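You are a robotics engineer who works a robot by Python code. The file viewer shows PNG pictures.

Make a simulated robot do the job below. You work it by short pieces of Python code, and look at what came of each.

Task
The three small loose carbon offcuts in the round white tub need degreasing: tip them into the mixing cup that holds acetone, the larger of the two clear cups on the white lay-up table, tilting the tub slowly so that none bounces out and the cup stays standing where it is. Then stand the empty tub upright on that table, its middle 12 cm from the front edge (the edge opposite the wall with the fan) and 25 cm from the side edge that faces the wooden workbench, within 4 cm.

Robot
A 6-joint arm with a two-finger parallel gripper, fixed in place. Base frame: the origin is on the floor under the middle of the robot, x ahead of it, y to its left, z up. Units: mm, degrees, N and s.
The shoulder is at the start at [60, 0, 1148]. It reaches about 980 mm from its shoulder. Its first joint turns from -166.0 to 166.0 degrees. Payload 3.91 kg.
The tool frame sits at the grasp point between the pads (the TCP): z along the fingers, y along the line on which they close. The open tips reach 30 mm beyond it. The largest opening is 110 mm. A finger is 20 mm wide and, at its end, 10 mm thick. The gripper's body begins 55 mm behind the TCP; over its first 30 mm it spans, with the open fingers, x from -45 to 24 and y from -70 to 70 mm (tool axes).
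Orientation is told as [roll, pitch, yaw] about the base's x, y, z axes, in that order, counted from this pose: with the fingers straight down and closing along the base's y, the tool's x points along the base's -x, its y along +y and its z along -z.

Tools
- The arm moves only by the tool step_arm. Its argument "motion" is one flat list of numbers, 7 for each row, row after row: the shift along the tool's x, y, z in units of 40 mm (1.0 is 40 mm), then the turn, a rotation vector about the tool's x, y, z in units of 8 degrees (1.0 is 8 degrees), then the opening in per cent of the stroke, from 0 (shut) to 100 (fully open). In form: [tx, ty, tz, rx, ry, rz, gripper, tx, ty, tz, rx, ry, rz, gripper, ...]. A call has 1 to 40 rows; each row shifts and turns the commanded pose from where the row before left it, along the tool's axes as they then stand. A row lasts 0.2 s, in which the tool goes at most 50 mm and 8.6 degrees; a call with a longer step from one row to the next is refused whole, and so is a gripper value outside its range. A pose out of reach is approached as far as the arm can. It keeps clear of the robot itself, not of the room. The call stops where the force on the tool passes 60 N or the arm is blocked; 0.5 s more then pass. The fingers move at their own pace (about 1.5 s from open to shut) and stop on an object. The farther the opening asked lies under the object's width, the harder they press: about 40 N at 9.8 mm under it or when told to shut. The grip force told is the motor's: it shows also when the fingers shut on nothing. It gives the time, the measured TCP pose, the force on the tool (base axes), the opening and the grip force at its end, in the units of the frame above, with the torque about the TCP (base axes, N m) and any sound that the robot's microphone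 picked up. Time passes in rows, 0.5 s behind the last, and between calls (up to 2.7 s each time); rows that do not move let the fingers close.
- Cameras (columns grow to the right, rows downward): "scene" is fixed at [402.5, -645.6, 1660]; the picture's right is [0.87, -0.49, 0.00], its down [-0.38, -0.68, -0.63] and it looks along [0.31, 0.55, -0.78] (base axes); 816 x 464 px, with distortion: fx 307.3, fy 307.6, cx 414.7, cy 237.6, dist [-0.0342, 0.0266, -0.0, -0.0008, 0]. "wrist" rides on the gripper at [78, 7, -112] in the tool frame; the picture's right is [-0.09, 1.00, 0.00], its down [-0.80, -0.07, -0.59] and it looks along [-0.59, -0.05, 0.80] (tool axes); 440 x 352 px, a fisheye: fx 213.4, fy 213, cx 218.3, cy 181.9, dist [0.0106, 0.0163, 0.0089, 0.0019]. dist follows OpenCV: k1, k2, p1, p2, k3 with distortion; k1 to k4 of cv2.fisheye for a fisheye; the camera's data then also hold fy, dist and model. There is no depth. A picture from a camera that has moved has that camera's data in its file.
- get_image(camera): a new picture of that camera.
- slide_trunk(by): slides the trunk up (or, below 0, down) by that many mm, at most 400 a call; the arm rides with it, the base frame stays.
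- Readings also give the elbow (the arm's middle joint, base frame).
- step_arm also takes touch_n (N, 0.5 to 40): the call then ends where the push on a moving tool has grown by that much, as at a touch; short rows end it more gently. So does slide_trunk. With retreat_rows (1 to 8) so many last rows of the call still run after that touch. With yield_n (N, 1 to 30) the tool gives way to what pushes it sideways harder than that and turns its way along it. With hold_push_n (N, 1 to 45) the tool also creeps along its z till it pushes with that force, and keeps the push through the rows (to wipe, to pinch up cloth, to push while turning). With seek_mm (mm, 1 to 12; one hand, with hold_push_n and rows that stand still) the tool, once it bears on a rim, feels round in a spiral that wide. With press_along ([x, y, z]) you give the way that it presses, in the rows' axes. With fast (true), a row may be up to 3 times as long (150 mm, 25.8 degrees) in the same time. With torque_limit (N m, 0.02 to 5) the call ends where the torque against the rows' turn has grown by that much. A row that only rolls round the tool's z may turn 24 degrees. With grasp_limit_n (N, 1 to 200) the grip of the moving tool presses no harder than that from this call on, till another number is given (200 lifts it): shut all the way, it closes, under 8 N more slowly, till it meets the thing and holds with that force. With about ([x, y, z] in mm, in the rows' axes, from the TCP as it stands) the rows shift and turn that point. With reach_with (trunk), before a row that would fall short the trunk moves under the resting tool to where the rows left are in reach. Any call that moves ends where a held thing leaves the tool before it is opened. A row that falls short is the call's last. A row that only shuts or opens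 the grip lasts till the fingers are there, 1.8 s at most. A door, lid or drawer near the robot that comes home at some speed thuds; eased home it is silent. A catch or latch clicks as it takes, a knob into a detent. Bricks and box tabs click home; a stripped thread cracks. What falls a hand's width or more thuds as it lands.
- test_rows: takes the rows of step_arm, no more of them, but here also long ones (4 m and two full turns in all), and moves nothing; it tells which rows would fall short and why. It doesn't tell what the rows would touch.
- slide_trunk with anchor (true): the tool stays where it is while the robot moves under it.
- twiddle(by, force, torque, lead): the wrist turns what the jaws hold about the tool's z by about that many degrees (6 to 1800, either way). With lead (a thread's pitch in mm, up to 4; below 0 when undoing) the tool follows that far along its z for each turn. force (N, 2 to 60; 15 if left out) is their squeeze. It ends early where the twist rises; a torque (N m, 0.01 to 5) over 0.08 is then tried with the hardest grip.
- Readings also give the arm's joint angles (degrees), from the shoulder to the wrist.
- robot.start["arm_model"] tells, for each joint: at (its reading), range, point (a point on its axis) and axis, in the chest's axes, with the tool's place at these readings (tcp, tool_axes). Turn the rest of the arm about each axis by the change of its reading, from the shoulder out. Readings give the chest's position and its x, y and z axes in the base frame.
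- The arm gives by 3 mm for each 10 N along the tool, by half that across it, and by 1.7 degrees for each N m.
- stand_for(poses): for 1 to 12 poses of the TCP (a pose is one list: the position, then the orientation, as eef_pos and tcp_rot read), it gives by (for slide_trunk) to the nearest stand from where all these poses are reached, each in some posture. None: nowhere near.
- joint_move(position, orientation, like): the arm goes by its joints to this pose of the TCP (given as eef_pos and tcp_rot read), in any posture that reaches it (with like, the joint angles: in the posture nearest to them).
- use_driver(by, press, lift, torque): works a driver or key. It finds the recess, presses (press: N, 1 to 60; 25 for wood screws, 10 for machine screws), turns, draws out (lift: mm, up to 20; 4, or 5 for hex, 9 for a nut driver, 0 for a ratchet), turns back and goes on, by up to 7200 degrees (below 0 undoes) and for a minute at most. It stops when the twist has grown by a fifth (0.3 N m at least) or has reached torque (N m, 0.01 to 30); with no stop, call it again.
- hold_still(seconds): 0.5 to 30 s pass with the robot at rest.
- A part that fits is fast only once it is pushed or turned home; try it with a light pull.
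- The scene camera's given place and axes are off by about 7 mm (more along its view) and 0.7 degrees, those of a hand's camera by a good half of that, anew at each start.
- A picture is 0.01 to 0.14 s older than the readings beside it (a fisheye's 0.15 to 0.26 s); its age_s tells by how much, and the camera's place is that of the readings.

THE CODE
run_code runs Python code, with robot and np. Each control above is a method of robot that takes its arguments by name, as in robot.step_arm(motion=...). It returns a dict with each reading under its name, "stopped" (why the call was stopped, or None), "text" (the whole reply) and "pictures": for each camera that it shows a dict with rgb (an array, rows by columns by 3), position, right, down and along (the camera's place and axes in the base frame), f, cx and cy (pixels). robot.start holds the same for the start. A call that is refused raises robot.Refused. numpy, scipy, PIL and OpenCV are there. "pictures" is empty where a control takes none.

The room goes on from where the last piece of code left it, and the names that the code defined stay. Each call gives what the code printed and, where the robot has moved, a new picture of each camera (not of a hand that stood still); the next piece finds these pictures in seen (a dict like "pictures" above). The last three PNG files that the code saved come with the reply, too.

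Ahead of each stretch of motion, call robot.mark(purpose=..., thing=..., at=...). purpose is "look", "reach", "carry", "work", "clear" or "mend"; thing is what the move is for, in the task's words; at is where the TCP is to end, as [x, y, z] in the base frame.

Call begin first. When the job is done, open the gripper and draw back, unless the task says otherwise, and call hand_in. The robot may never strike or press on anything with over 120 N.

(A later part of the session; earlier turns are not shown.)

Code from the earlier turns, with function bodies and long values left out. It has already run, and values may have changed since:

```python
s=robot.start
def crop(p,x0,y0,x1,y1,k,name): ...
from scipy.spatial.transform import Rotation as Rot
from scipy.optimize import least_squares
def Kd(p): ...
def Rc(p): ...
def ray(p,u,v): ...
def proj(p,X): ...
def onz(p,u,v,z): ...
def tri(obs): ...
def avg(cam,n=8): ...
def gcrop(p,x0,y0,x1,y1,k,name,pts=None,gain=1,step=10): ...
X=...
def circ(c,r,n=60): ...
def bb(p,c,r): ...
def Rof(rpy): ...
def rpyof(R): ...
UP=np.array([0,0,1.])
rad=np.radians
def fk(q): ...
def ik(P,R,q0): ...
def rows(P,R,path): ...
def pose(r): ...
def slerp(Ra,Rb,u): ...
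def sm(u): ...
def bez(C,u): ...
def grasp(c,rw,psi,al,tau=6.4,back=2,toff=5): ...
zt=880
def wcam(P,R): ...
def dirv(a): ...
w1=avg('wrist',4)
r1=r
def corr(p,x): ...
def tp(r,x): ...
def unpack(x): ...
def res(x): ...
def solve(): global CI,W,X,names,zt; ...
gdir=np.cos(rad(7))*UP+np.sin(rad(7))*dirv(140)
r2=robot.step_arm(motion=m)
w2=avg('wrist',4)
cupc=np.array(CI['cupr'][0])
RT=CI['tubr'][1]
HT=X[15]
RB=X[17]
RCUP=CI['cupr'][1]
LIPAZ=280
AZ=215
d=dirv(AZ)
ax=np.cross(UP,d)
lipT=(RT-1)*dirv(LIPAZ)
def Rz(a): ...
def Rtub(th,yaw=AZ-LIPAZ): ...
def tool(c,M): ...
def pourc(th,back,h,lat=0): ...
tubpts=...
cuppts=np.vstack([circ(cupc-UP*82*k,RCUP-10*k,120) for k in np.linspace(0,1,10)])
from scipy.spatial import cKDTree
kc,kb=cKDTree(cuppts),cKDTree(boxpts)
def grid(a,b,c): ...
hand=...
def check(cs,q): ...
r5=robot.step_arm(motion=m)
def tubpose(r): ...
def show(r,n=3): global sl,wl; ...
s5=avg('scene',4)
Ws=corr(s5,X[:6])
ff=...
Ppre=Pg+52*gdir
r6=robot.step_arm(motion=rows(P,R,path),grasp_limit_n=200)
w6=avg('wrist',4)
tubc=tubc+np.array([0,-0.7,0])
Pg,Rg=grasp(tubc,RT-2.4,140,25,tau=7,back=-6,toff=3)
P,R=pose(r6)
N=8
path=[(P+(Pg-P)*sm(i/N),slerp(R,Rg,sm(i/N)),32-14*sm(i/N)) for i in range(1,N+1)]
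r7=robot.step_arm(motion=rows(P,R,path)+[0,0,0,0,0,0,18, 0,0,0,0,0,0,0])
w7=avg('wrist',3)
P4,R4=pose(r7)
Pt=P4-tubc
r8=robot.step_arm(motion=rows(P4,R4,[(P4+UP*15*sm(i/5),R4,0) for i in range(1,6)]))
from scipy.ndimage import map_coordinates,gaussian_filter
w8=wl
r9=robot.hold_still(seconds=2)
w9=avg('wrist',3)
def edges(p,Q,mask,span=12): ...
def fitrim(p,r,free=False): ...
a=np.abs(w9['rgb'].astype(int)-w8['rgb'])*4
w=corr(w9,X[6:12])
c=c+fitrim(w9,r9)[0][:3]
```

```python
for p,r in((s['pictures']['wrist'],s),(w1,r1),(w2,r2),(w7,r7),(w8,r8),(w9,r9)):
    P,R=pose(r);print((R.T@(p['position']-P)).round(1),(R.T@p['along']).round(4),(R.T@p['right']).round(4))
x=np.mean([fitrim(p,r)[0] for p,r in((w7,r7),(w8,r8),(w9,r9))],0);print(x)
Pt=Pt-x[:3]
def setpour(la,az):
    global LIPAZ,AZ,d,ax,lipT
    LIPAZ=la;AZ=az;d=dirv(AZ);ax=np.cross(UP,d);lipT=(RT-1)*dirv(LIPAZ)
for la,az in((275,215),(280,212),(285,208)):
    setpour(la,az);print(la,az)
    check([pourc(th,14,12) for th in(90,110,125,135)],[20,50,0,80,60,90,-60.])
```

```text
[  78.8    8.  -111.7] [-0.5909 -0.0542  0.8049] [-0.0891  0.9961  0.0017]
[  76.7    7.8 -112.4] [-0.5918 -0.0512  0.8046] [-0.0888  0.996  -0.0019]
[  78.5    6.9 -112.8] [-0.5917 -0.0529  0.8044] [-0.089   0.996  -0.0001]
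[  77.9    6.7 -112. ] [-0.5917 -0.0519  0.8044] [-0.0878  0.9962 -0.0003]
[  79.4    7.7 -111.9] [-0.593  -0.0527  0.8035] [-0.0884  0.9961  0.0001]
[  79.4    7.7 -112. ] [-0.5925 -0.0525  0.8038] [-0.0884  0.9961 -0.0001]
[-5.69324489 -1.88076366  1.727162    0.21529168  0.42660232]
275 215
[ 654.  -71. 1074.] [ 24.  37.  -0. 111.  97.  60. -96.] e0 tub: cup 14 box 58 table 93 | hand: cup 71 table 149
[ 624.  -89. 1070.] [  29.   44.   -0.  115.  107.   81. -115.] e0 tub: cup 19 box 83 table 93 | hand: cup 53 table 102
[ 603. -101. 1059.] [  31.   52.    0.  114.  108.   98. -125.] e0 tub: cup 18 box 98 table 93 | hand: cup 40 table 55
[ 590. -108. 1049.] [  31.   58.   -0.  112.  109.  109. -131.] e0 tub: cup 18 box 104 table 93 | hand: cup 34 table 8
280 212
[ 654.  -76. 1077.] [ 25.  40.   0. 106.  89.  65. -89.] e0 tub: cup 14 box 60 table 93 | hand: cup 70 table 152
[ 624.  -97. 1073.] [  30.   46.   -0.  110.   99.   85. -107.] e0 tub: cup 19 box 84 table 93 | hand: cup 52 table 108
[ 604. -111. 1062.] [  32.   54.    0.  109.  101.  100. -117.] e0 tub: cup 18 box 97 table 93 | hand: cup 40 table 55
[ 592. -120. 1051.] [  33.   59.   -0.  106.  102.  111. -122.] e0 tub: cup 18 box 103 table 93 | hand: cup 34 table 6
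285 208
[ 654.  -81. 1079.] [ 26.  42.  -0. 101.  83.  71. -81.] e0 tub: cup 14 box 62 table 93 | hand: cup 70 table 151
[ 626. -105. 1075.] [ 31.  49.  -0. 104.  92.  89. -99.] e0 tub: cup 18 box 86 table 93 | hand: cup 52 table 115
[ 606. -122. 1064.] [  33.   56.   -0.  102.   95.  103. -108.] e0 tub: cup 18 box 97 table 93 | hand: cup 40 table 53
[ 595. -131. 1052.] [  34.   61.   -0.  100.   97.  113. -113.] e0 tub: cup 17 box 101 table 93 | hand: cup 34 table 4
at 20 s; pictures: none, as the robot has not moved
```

```python
setpour(280,212)
c0,M0=tubpose(r9)
cE,ME=pourc(15,22,80);N=20
cs=[(bez([c0,c0+[0,0,60],[715,40,1050],cE],sm(i/N)),Rtub(15*sm((i/N-.55)/.45),(AZ-LIPAZ)*sm(i/N))) for i in range(1,N+1)]
P,R=pose(r9)
m=rows(P,R,[(*tool(c,M),0) for c,M in cs]);t=robot.test_rows(motion=m)['text']
a=min(kc.query(c+tubpts@M.T)[0].min() for c,M in cs);b=min(kb.query(c+tubpts@M.T)[0].min() for c,M in cs);print(t,a,b)
assert 'every row' in t and a>10 and b>20
robot.mark(purpose='carry',thing='round white tub with the offcuts, to the mixing cup',at=[float(x) for x in tool(cE,ME)[0]])
r10=robot.step_arm(motion=m);print(r10['text'])
show(r10)
```

```text
every row is in reach 13.894892108821358 38.427017381546555
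time: 24.7
eef_pos: [742.0, -17.1, 1062.5]
tcp_rot: [4.7, 14.9, -17.2]
ft_force: [0.2, 0.0, -0.3]
ft_torque: [0.02, -0.02, 0.04]
gripper_width: 5.2
grasp_force: 40.1
joint angles: [3.9, 58.9, 0.0, 46.4, 8.1, 88.2, 12.6]
elbow: [421.3, -24.9, 1322.9]
joints allow a turn about the tool's z of: [160.0, -180.0]
trunk travel left (down, up): [-573.0, 37.0]
chest position: [-0.8, 0.1, 1148.3]
chest axes: [[1.0, 0.0, -0.0003], [0.0, 1.0, -0.0002], [0.0003, 0.0002, 1.0]]
tilt 14.9 lip along,lat,h [-21.7  -4.8  82. ]
at 25 s; pictures: scene, wrist, a.png, b.png
```

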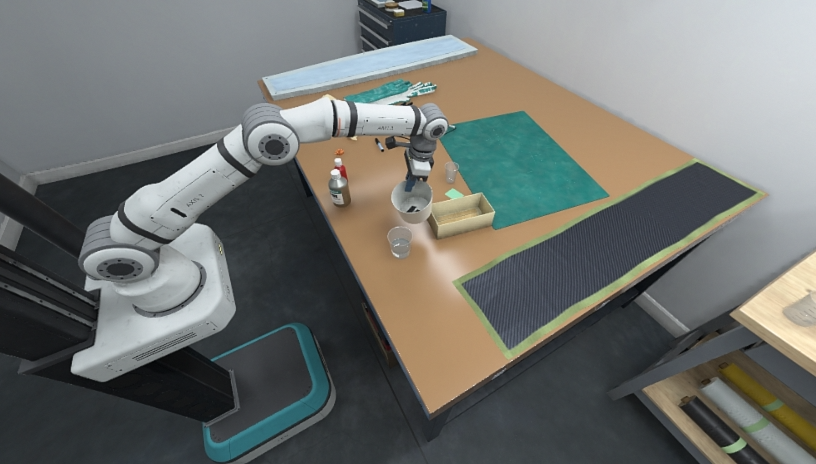

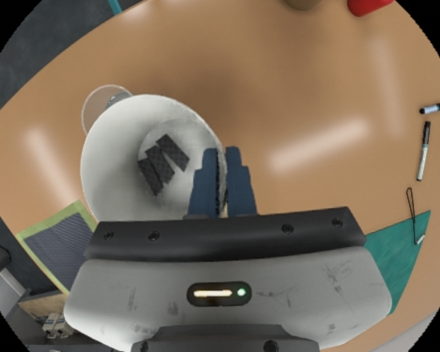

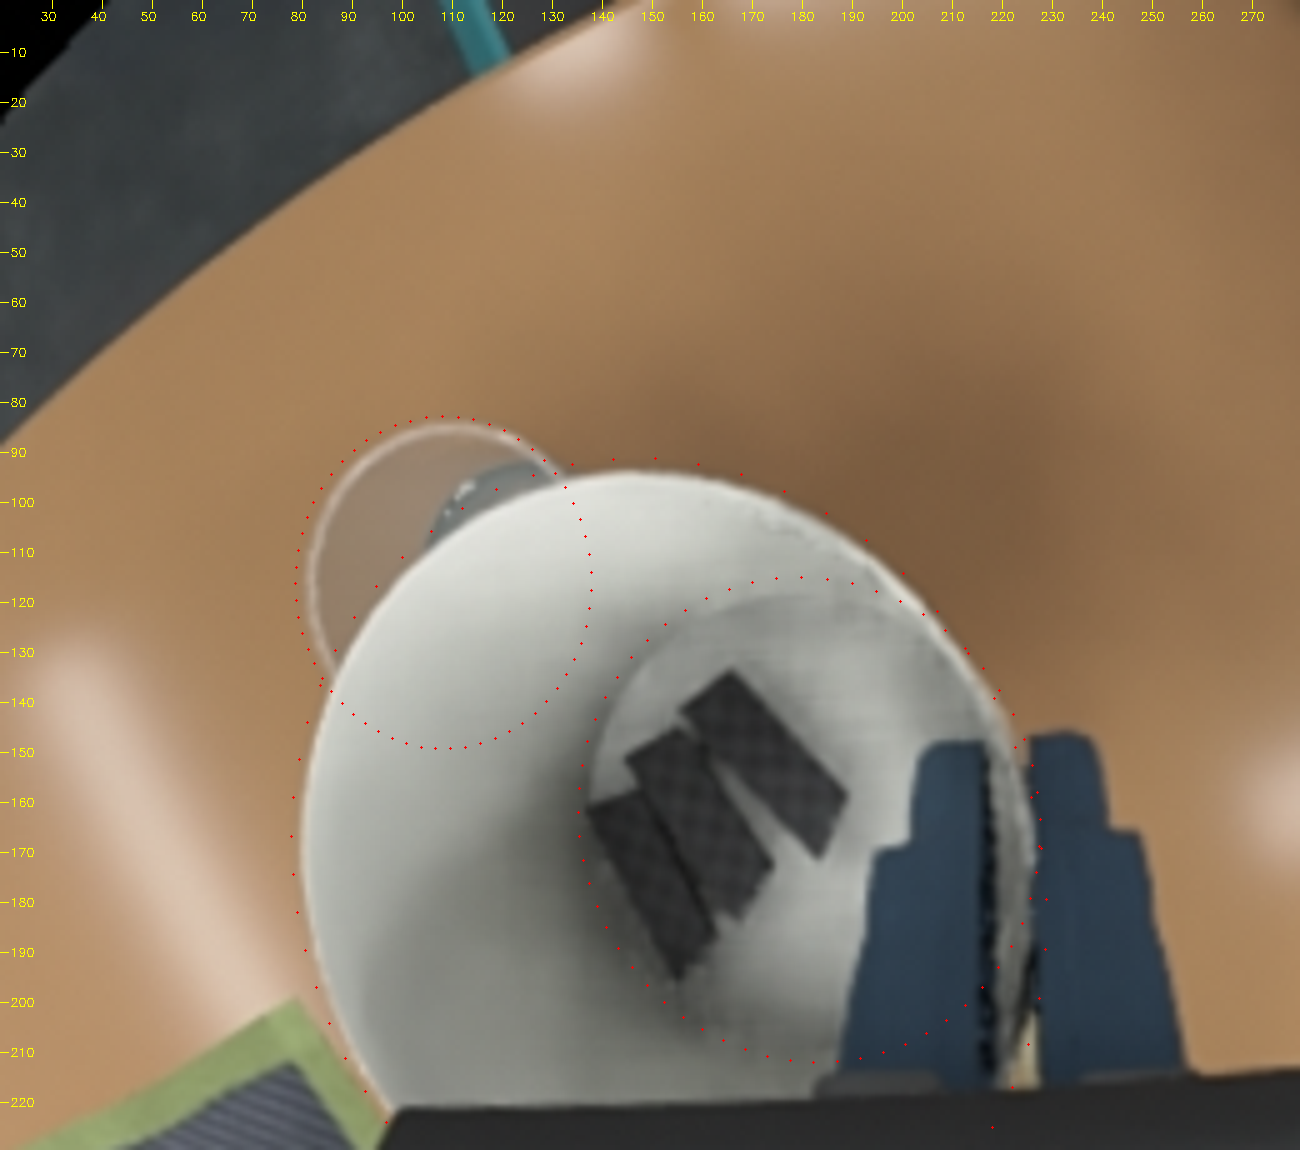

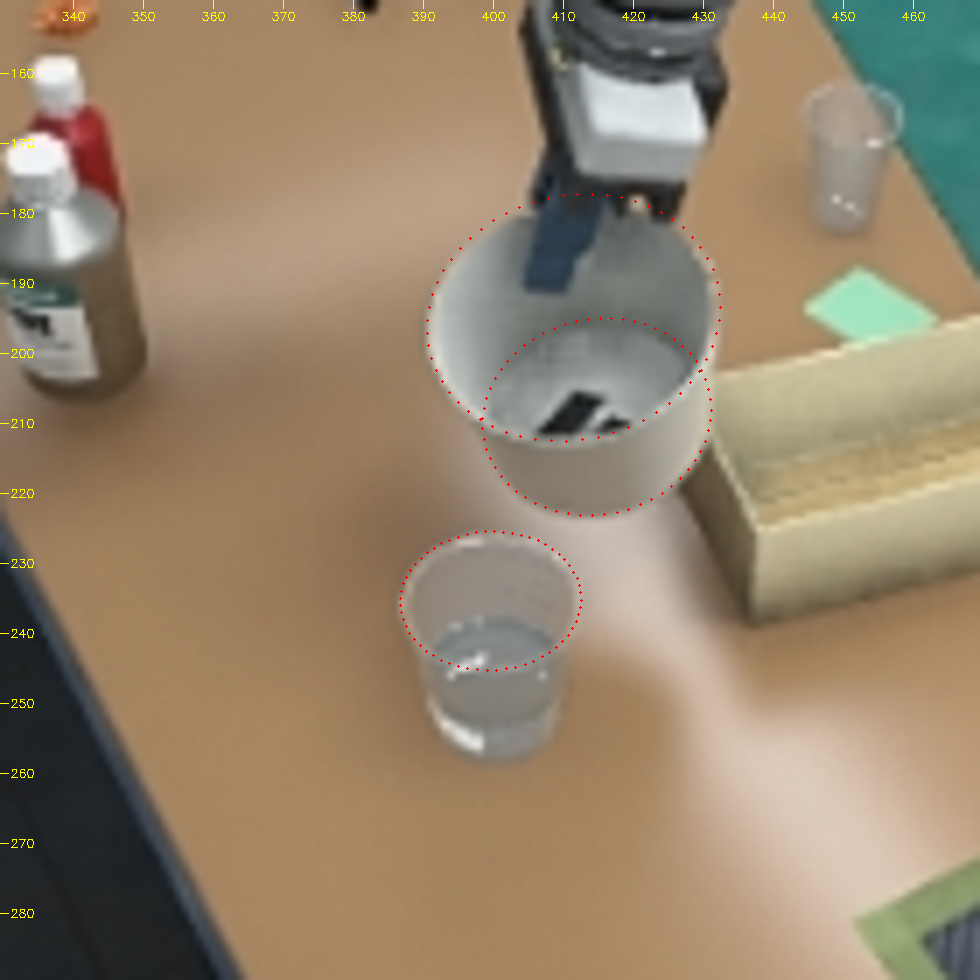

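```python
def follow(r,cs,blend=6,**kw):
    # rows from the measured pose along tub poses cs (cs[0] is the nominal start)
    P,R=pose(r);Pn,Rn=tool(*cs[0]);dP=P-Pn;dR=Rot.from_matrix(R@Rn.T).as_rotvec();path=[]
    for i,(c,M) in enumerate(cs[1:],1):
        p,q=tool(c,M);k=1-sm(i/blend);path.append((p+k*dP,Rot.from_rotvec(k*dR).as_matrix()@q,0))
    m=rows(P,R,path);t=robot.test_rows(motion=m)['text'];assert 'every row' in t,t
    return robot.step_arm(motion=m,**kw)
def ramp(u,a=.2):
    u=np.clip(u,0,1);v=1/(1-a)
    return v*u*u/(2*a) if u<a else 1-v*(1-u)**2/(2*a) if u>1-a else v*(u-a/2)
N=26;cs=[]
for i in range(N+1):
    u=ramp(i/N);cs.append(pourc(15+65*u,22-6*u,13+67*(1-u)**1.5))
cl=[round(kc.query(c+tubpts@M.T)[0].min()) for c,M in cs];print(cl);assert min(cl)>=9
robot.mark(purpose='work',thing='tip the carbon offcuts from the tub into the mixing cup',at=[float(x) for x in tool(*pourc(120,14,6))[0]])
r11=follow(r10,cs);print(r11['text']);show(r11)
```

```text
[14, 14, 15, 16, 17, 18, 19, 20, 20, 20, 20, 19, 19, 18, 17, 16, 15, 14, 13, 12, 11, 10, 10, 10, 11, 11, 11]
time: 30.2
eef_pos: [670.9, -64.0, 1076.7]
tcp_rot: [55.6, -27.8, -20.3]
ft_force: [0.8, -0.4, -0.7]
ft_torque: [-0.01, 0.02, 0.01]
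gripper_width: 5.2
grasp_force: 39.9
joint angles: [22.3, 38.1, 0.0, 102.3, 80.6, 57.8, -76.0]
elbow: [318.4, -103.5, 1436.6]
joints allow a turn about the tool's z of: [240.0, -90.0]
trunk travel left (down, up): [-573.0, 37.0]
chest position: [-0.9, -0.1, 1148.3]
chest axes: [[1.0, 0.0, -0.0003], [0.0, 1.0, 0.0], [0.0003, 0.0, 1.0]]
tilt 80.1 lip along,lat,h [-17.   -0.1  14.6]
at 30 s; pictures: scene, wrist, a.png, b.png
```

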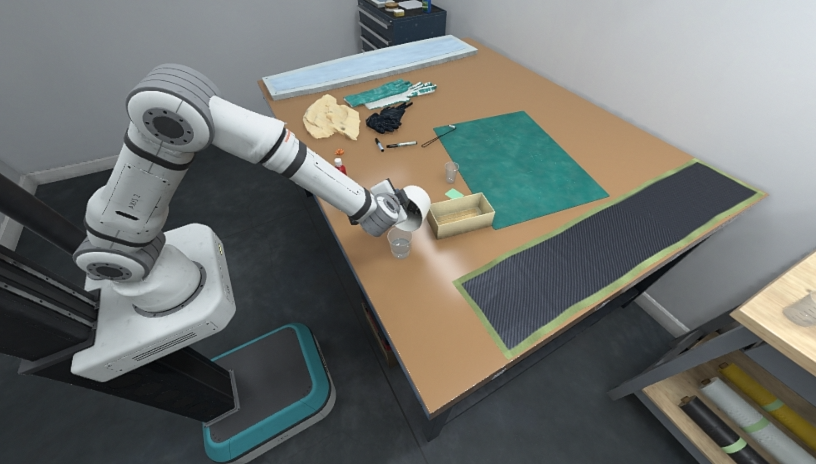

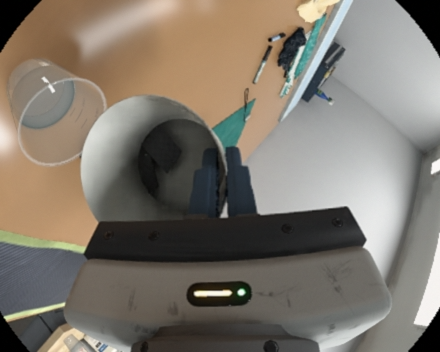

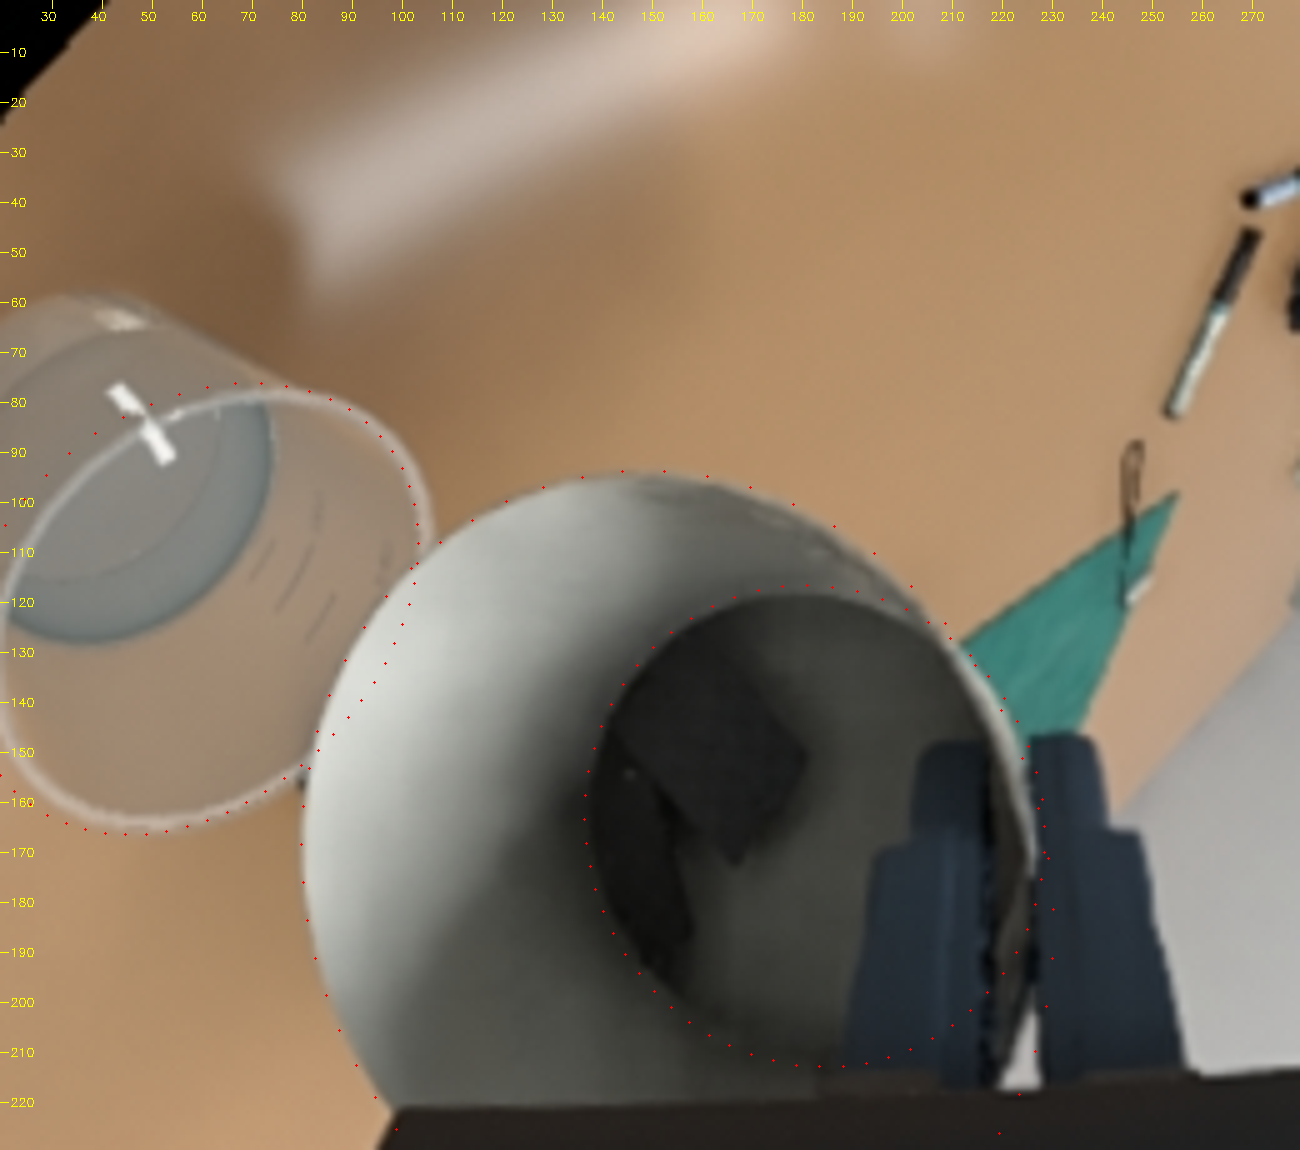

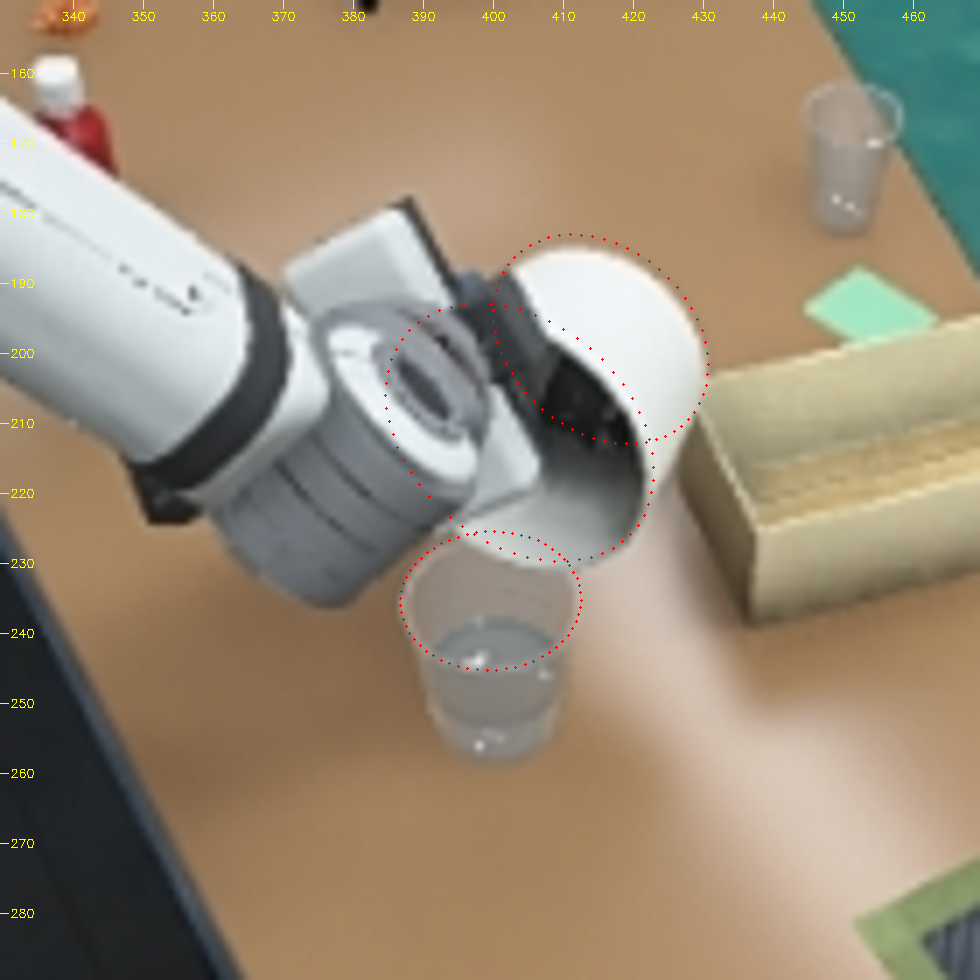

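```python
def bright(p,box,k,name,g=.5,pts=None):
    q={'rgb':(255*(p['rgb']/255.)**g).astype(np.uint8)};gcrop(q,*box,k,name,pts,gain=1.5)
wl=avg('wrist',8);w=corr(wl,X[6:12]);c,M=tubpose(r11)
line=np.array([c+M@((RT-2+(RB-RT)*k)*dirv(LIPAZ)-UP*(HT-3)*k) for k in np.linspace(0,1,10)])
bright(wl,(80,90,230,220),8,'a.png',pts=proj(w,line))
px=[(76,77),(93,82),(102.5,91.5),(106.5,104),(80,153.5),(66,162),(50,165.5),(35,163),(24,154),(20,119),(28,100),(40,87.5),(58,79)]
def fc(x): return np.r_[[np.linalg.norm(onz(w,u,v,x[2])-x[:3])-x[3] for u,v in px],(x[3]-38)*.7]
o=least_squares(fc,[*cupc,38]);print(o.x,o.fun.round(1),cupc,(o.x[:3]-cupc)@d,(o.x[:3]-cupc)@ax)
def onfloor(w,c,M,u,v):
    n=M[:,2];r_=ray(w,u,v);Y=w['position']+r_*((c-(HT-4)*n-w['position'])@n)/(r_@n);Z=M.T@(Y-c)
    return np.round([Z@dirv(LIPAZ),Z@dirv(LIPAZ+90)])
print([onfloor(w,c,M,*e) for e in [(181,151),(167,173),(160,127),(143,147),(140,155),(159,186),(152,198),(140,175)]])
print(M@dirv(LIPAZ+90),ax)
```

```text
[ 656.01933236 -110.9784675   961.35510093   37.88232205] [-0.4 -0.3  0.1  0.4 -0.5  0.1  0.1  0.4 -0.  -0.9  0.3  0.7 -0.  -0.1] [ 655.12028355 -113.45568827  959.92228039] -2.0751636418801747 -1.6243790676332868
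[array([  6., -15.]), array([ 6., 13.]), array([ 39., -23.]), array([44.,  6.]), array([43., 15.]), array([ 6., 30.]), array([ 6., 47.]), array([31., 34.])]
[ 0.57503144 -0.81813064  0.00104611] [ 0.52991926 -0.8480481   0.        ]
at 30 s; pictures: a.png
```

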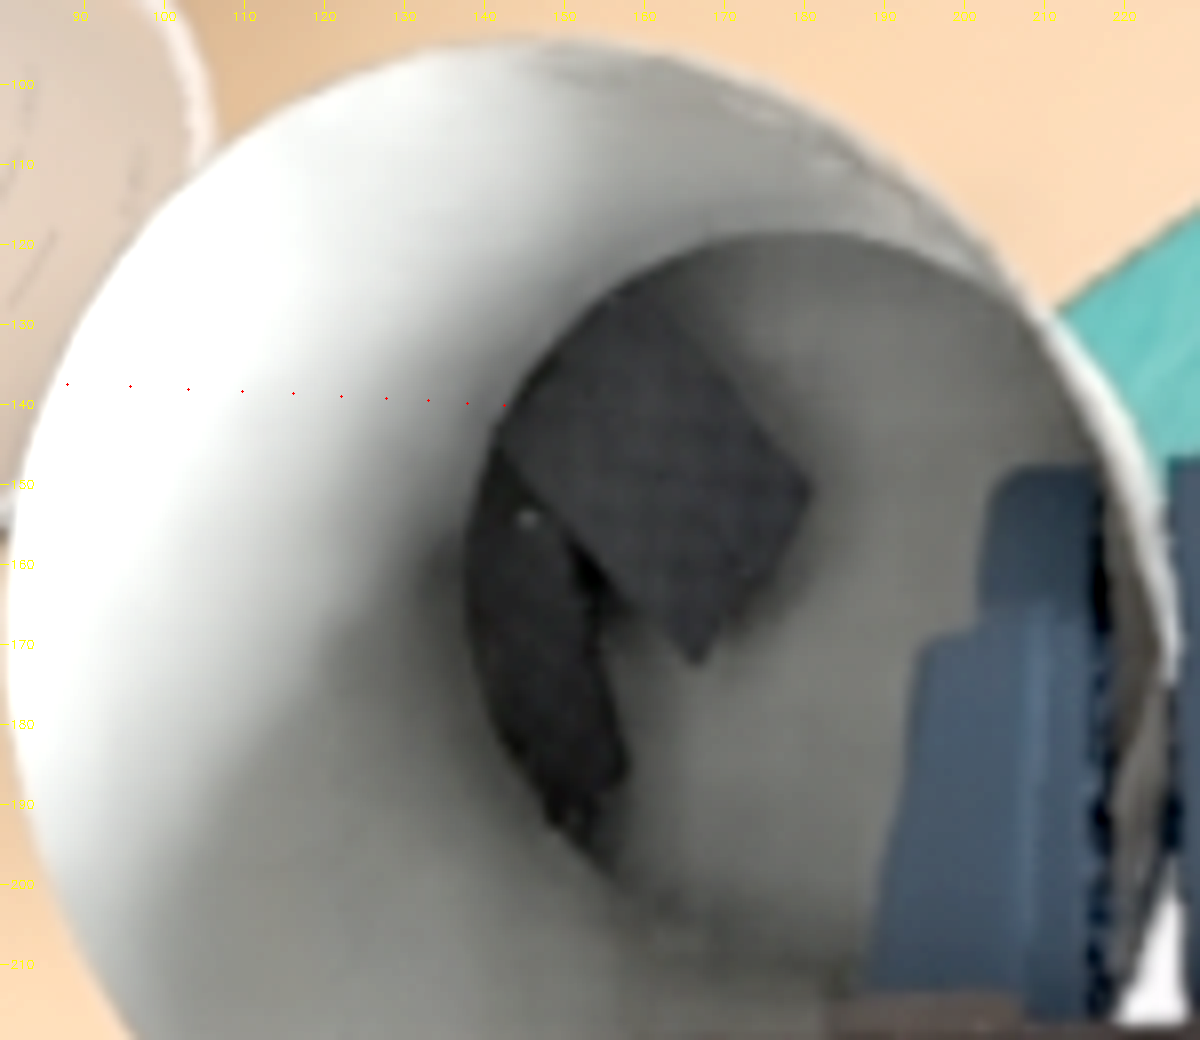

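```python
setpour(280,215)
cup_old=cupc.copy();cupc=np.array([655.8,-111.8,960.8]);kc=cKDTree(cuppts+cupc-cup_old)
N=16;cs=[]
for i in range(N+1):
    u=ramp(i/N);cs.append(pourc(80+20*u,15-2*u,13-7*u,1-5*sm(2*u)))
cl=[round(kc.query(c+tubpts@M.T)[0].min()) for c,M in cs];print(cl);assert min(cl)>=7
r12=follow(r11,cs);print(r12['text']);show(r12,5)
def look(r):
    w=corr(wl,X[6:12]);c,M=tubpose(r)
    line=np.array([c+M@((RT-2+(RB-RT)*k)*dirv(LIPAZ)-UP*(HT-3)*k) for k in np.linspace(0,1,10)])
    bright(wl,(0,30,230,220),6,'a.png',g=.6,pts=proj(w,np.r_[line,circ(cupc,RCUP)]))
look(r12)
```

```text
[11, 11, 11, 11, 11, 11, 11, 11, 11, 12, 12, 12, 12, 12, 12, 12, 12]
time: 33.6
eef_pos: [636.5, -83.5, 1070.7]
tcp_rot: [76.2, -37.4, -31.7]
ft_force: [0.7, 1.1, 0.0]
ft_torque: [0.02, 0.01, -0.03]
gripper_width: 5.2
grasp_force: 39.7
joint angles: [28.0, 42.5, 0.0, 109.5, 95.6, 74.7, -99.8]
elbow: [325.4, -140.1, 1415.9]
joints allow a turn about the tool's z of: [270.0, -70.0]
trunk travel left (down, up): [-573.0, 37.0]
chest position: [-0.9, -0.3, 1148.3]
chest axes: [[1.0, 0.0, -0.0003], [0.0, 1.0, 0.0001], [0.0003, -0.0001, 1.0]]
tilt 99.9 lip along,lat,h [-12.   -2.2   5.4]
at 34 s; pictures: scene, wrist, b.png, a.png
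```

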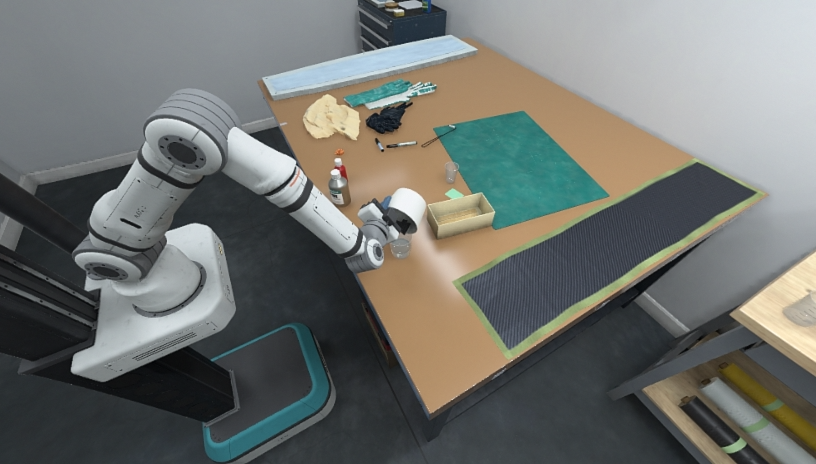

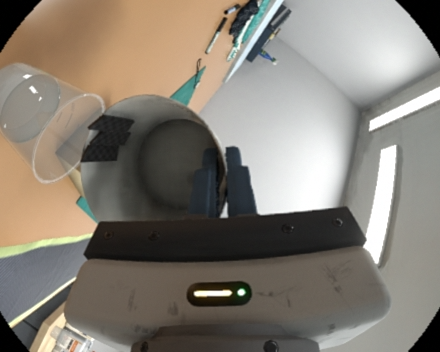

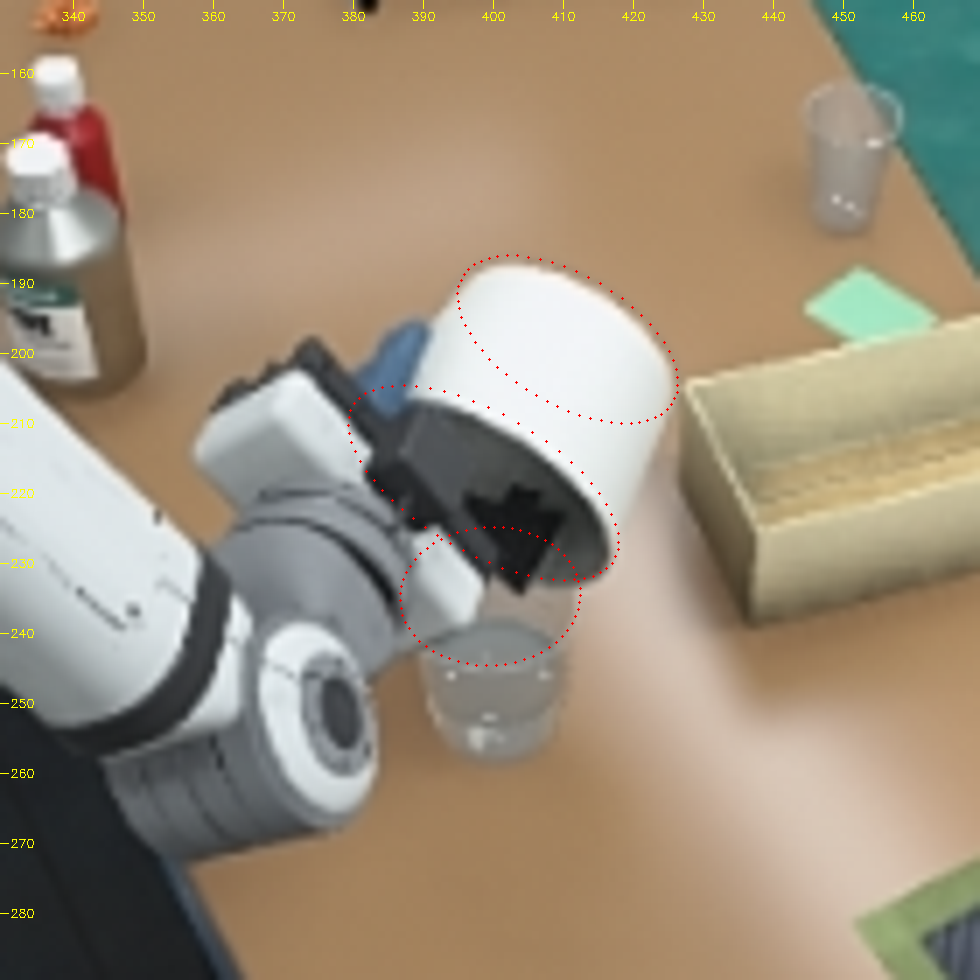

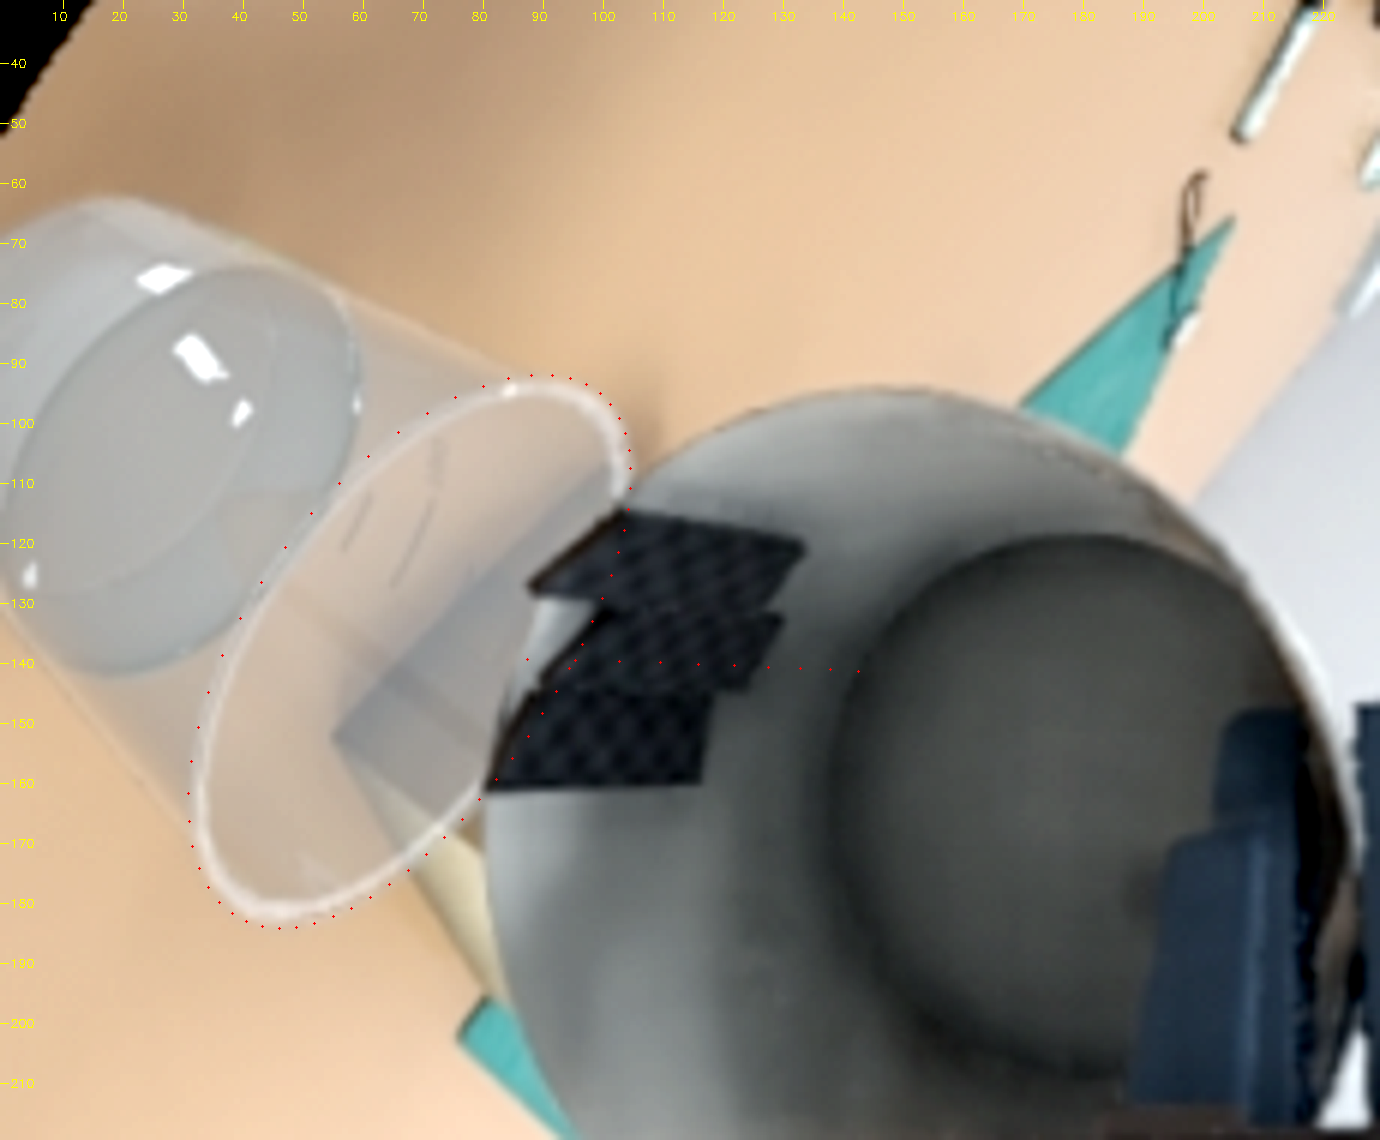

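```python
N=16;cs=[]
for i in range(N+1):
    u=ramp(i/N);cs.append(pourc(100+14*u,12,5.5-2*u,-2+3*sm(2*u)))
cl=[round(kc.query(c+tubpts@M.T)[0].min()) for c,M in cs];print(cl);assert min(cl)>=7
check(cs[-1:],r12['joint angles'])
r13=follow(r12,cs);print(r13['text']);show(r13,5);look(r13)
```

```text
[12, 12, 12, 13, 13, 13, 13, 13, 13, 12, 12, 12, 12, 12, 12, 12, 12]
[ 618. -101. 1063.] [  31.   49.    0.  110.  100.   89. -111.] e0 tub: cup 12 box 84 table 86 | hand: cup 43 table 88
time: 37.1
eef_pos: [617.0, -101.4, 1060.6]
tcp_rot: [94.0, -42.0, -43.0]
ft_force: [0.6, 0.9, -0.5]
ft_torque: [0.01, 0.02, -0.04]
gripper_width: 5.2
grasp_force: 39.9
joint angles: [31.2, 48.9, 0.0, 109.8, 99.6, 89.5, -111.0]
elbow: [340.7, -166.2, 1382.4]
joints allow a turn about the tool's z of: [280.0, -60.0]
trunk travel left (down, up): [-573.0, 37.0]
chest position: [-0.8, -0.3, 1148.3]
chest axes: [[1.0, 0.0, -0.0003], [0.0, 1.0, 0.0001], [0.0003, -0.0001, 1.0]]
tilt 114.3 lip along,lat,h [-11.5   1.5   1.6]
at 37 s; pictures: scene, wrist, b.png, a.png
```

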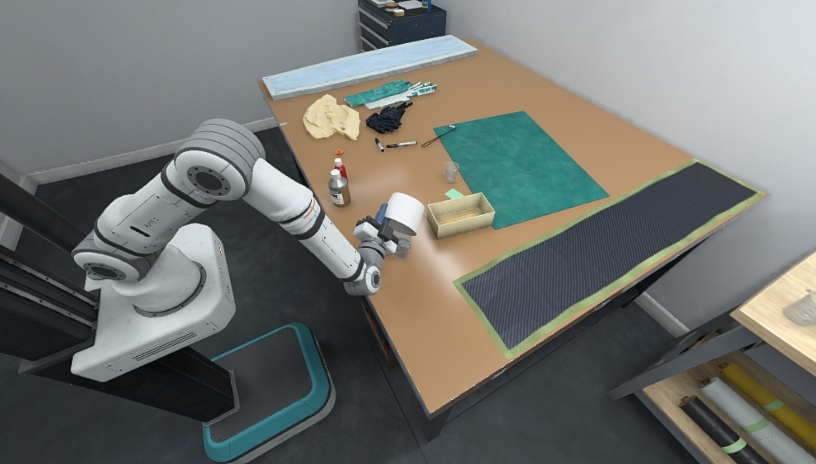

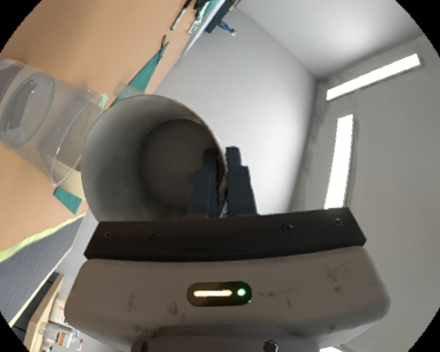

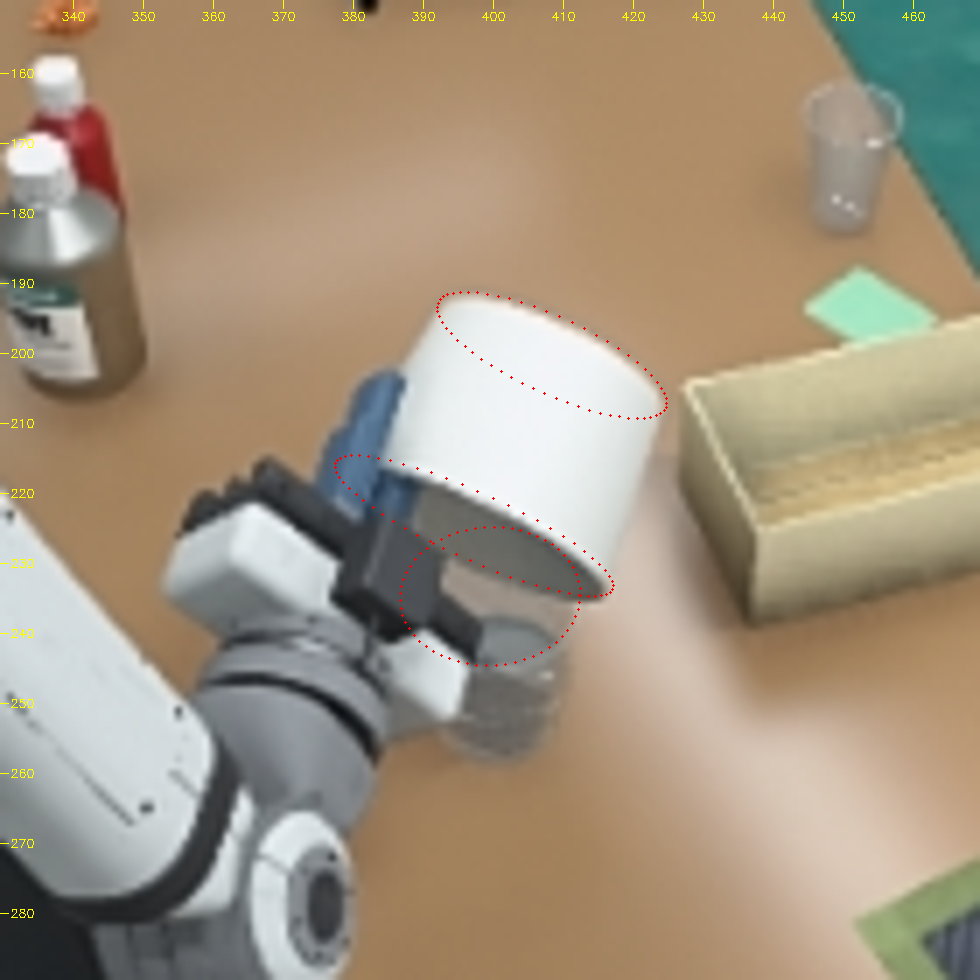

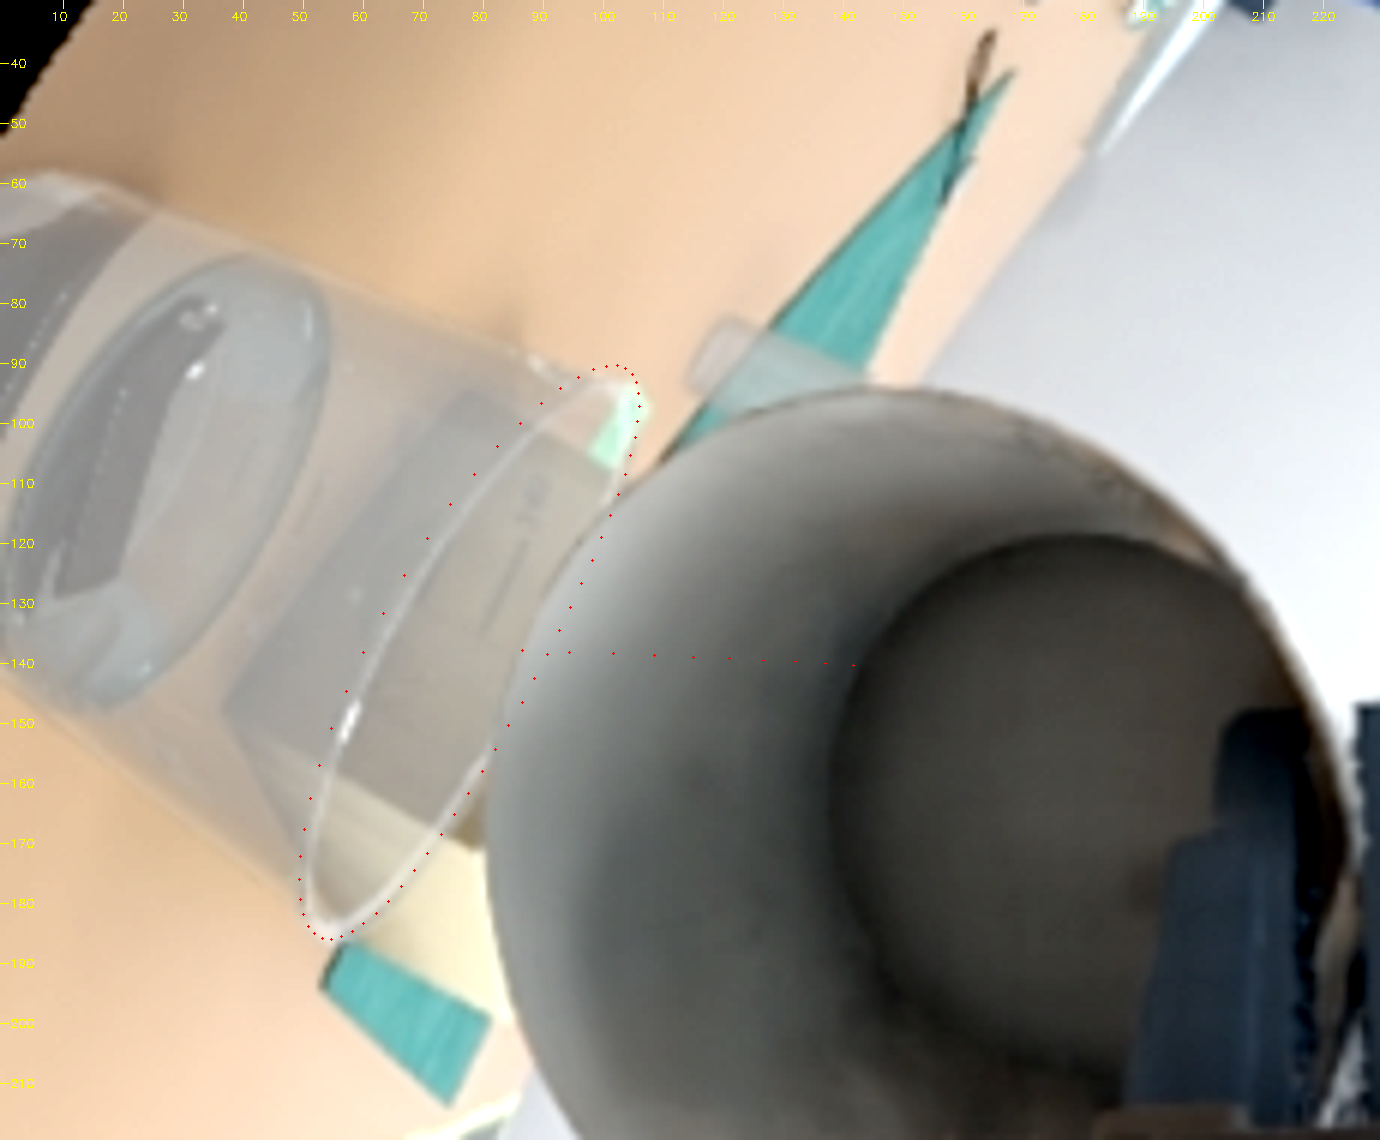

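```python
c0,M0=tubpose(r13);tgt=np.array([621.5,-300.5,zt+HT])
N=30;cs=[]
for i in range(N+1):
    u=i/N
    cs.append((bez([c0,c0+[15,0,75],tgt+[0,-5,170],tgt+[0,0,14]],ramp(u,.25)),Rtub(114.3*(1-ramp(u/.82,.3)),-65)))
cl=[round(kc.query(c+tubpts@M.T)[0].min()) for c,M in cs];print(cl)
check(cs[::3],r13['joint angles'])
hc=min(kc.query(tool(c,M)[0]+hand@tool(c,M)[1].T)[0].min() for c,M in cs)
assert min(cl)>=9 and min(cl[6:])>25 and hc>25
robot.mark(purpose='carry',thing='empty tub, to its place on the lay-up table',at=[float(x) for x in tool(tgt,Rtub(0,-65))[0]])
r14=follow(r13,cs);print(r14['text'])
wl=avg('wrist',4);sl=avg('scene',4);c,M=tubpose(r14);print(c,M[:,2])
Q=np.r_[c+circ([0,0,0],RT)@M.T,c+circ([0,0,-HT],RB)@M.T,circ(cupc,RCUP)]
gcrop(wl,0,0,440,260,3,'a.png',proj(corr(wl,X[6:12]),Q),step=20)
gcrop(sl,360,200,480,330,8,'b.png',proj(corr(sl,X[:6]),Q))
```

```text
[10, 10, 12, 14, 16, 20, 24, 28, 33, 36, 34, 32, 31, 32, 36, 42, 49, 53, 56, 60, 67, 75, 84, 91, 94, 95, 95, 95, 94, 93, 93]
[ 617. -101. 1061.] [  31.   49.    0.  109.  100.   89. -111.] e0 tub: cup 10 box 83 table 84 | hand: cup 42 table 86
[ 621. -100. 1067.] [  31.   47.    0.  110.   98.   85. -108.] e0 tub: cup 14 box 82 table 88 | hand: cup 50 table 103
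[ 631. -100. 1085.] [ 30.  40.   0. 109.  92.  74. -96.] e0 tub: cup 24 box 81 table 101 | hand: cup 78 table 145
[ 642. -111. 1104.] [ 28.  35.  -0. 103.  74.  61. -73.] e0 tub: cup 36 box 84 table 118 | hand: cup 112 table 192
[ 650. -134. 1111.] [ 25.  34.   0.  92.  49.  59. -45.] e0 tub: cup 31 box 109 table 114 | hand: cup 114 table 196
[ 653. -164. 1104.] [ 23.  39.   0.  80.  25.  67. -22.] e0 tub: cup 42 box 130 table 109 | hand: cup 109 table 190
[ 651. -196. 1082.] [21. 46.  0. 68.  7. 79. -9.] e0 tub: cup 56 box 137 table 104 | hand: cup 96 table 170
[ 646. -225. 1049.] [20. 54.  0. 59. -4. 87. -3.] e0 tub: cup 75 box 161 table 89 | hand: cup 80 table 139
[ 641. -244. 1008.] [20. 60. -0. 56. -8. 89. -2.] e0 tub: cup 94 box 179 table 57 | hand: cup 78 table 96
[ 640. -248.  976.] [20. 62.  0. 56. -8. 86. -1.] e0 tub: cup 95 box 179 table 26 | hand: cup 67 table 65
[ 640. -248.  964.] [20. 63.  0. 56. -8. 85. -1.] e0 tub: cup 93 box 178 table 14 | hand: cup 58 table 53
Traceback (most recent call last):
  File "code25", line 10, in <module>
    assert min(cl)>=9 and min(cl[6:])>25 and hc>25
           ^^^^^^^^^^^^^^^^^^^^^^^^^^^^^^^^^^^^^^^
AssertionError
at 37 s; pictures: none, as the robot has not moved
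```

```python
robot.mark(purpose='carry',thing='empty tub, to its place on the lay-up table',at=[float(x) for x in tool(tgt,Rtub(0,-65))[0]])
r14=follow(r13,cs);print(r14['text'])
wl=avg('wrist',4);sl=avg('scene',4);c,M=tubpose(r14);print(c,M[:,2])
Q=np.r_[c+circ([0,0,0],RT)@M.T,c+circ([0,0,-HT],RB)@M.T,circ(cupc,RCUP),np.linspace([501.5,-550.5,zt],[501.5,100,zt],60),np.linspace([501.5,-550.5,zt],[1000,-550.5,zt],40)]
gcrop(wl,0,0,440,260,3,'a.png',proj(corr(wl,X[6:12]),Q),step=20)
gcrop(sl,360,200,480,330,8,'b.png',proj(corr(sl,X[:6]),Q))
```

```text
time: 43.4
eef_pos: [641.6, -246.7, 964.8]
tcp_rot: [-7.4, 24.7, -18.0]
ft_force: [-0.8, 0.2, -1.5]
ft_torque: [0.03, -0.02, -0.03]
gripper_width: 5.2
grasp_force: 39.9
joint angles: [20.3, 62.6, 0.0, 56.8, -8.4, 84.9, -1.4]
elbow: [409.0, -129.0, 1299.3]
joints allow a turn about the tool's z of: [170.0, -170.0]
trunk travel left (down, up): [-573.0, 37.0]
chest position: [-0.9, -0.1, 1148.3]
chest axes: [[1.0, 0.0, -0.0003], [0.0, 1.0, 0.0], [0.0003, 0.0, 1.0]]
[ 623.23552811 -298.95746046  971.23471982] [ 0.00331981 -0.00107867  0.99999391]
at 43 s; pictures: scene, wrist, a.png, b.png
```

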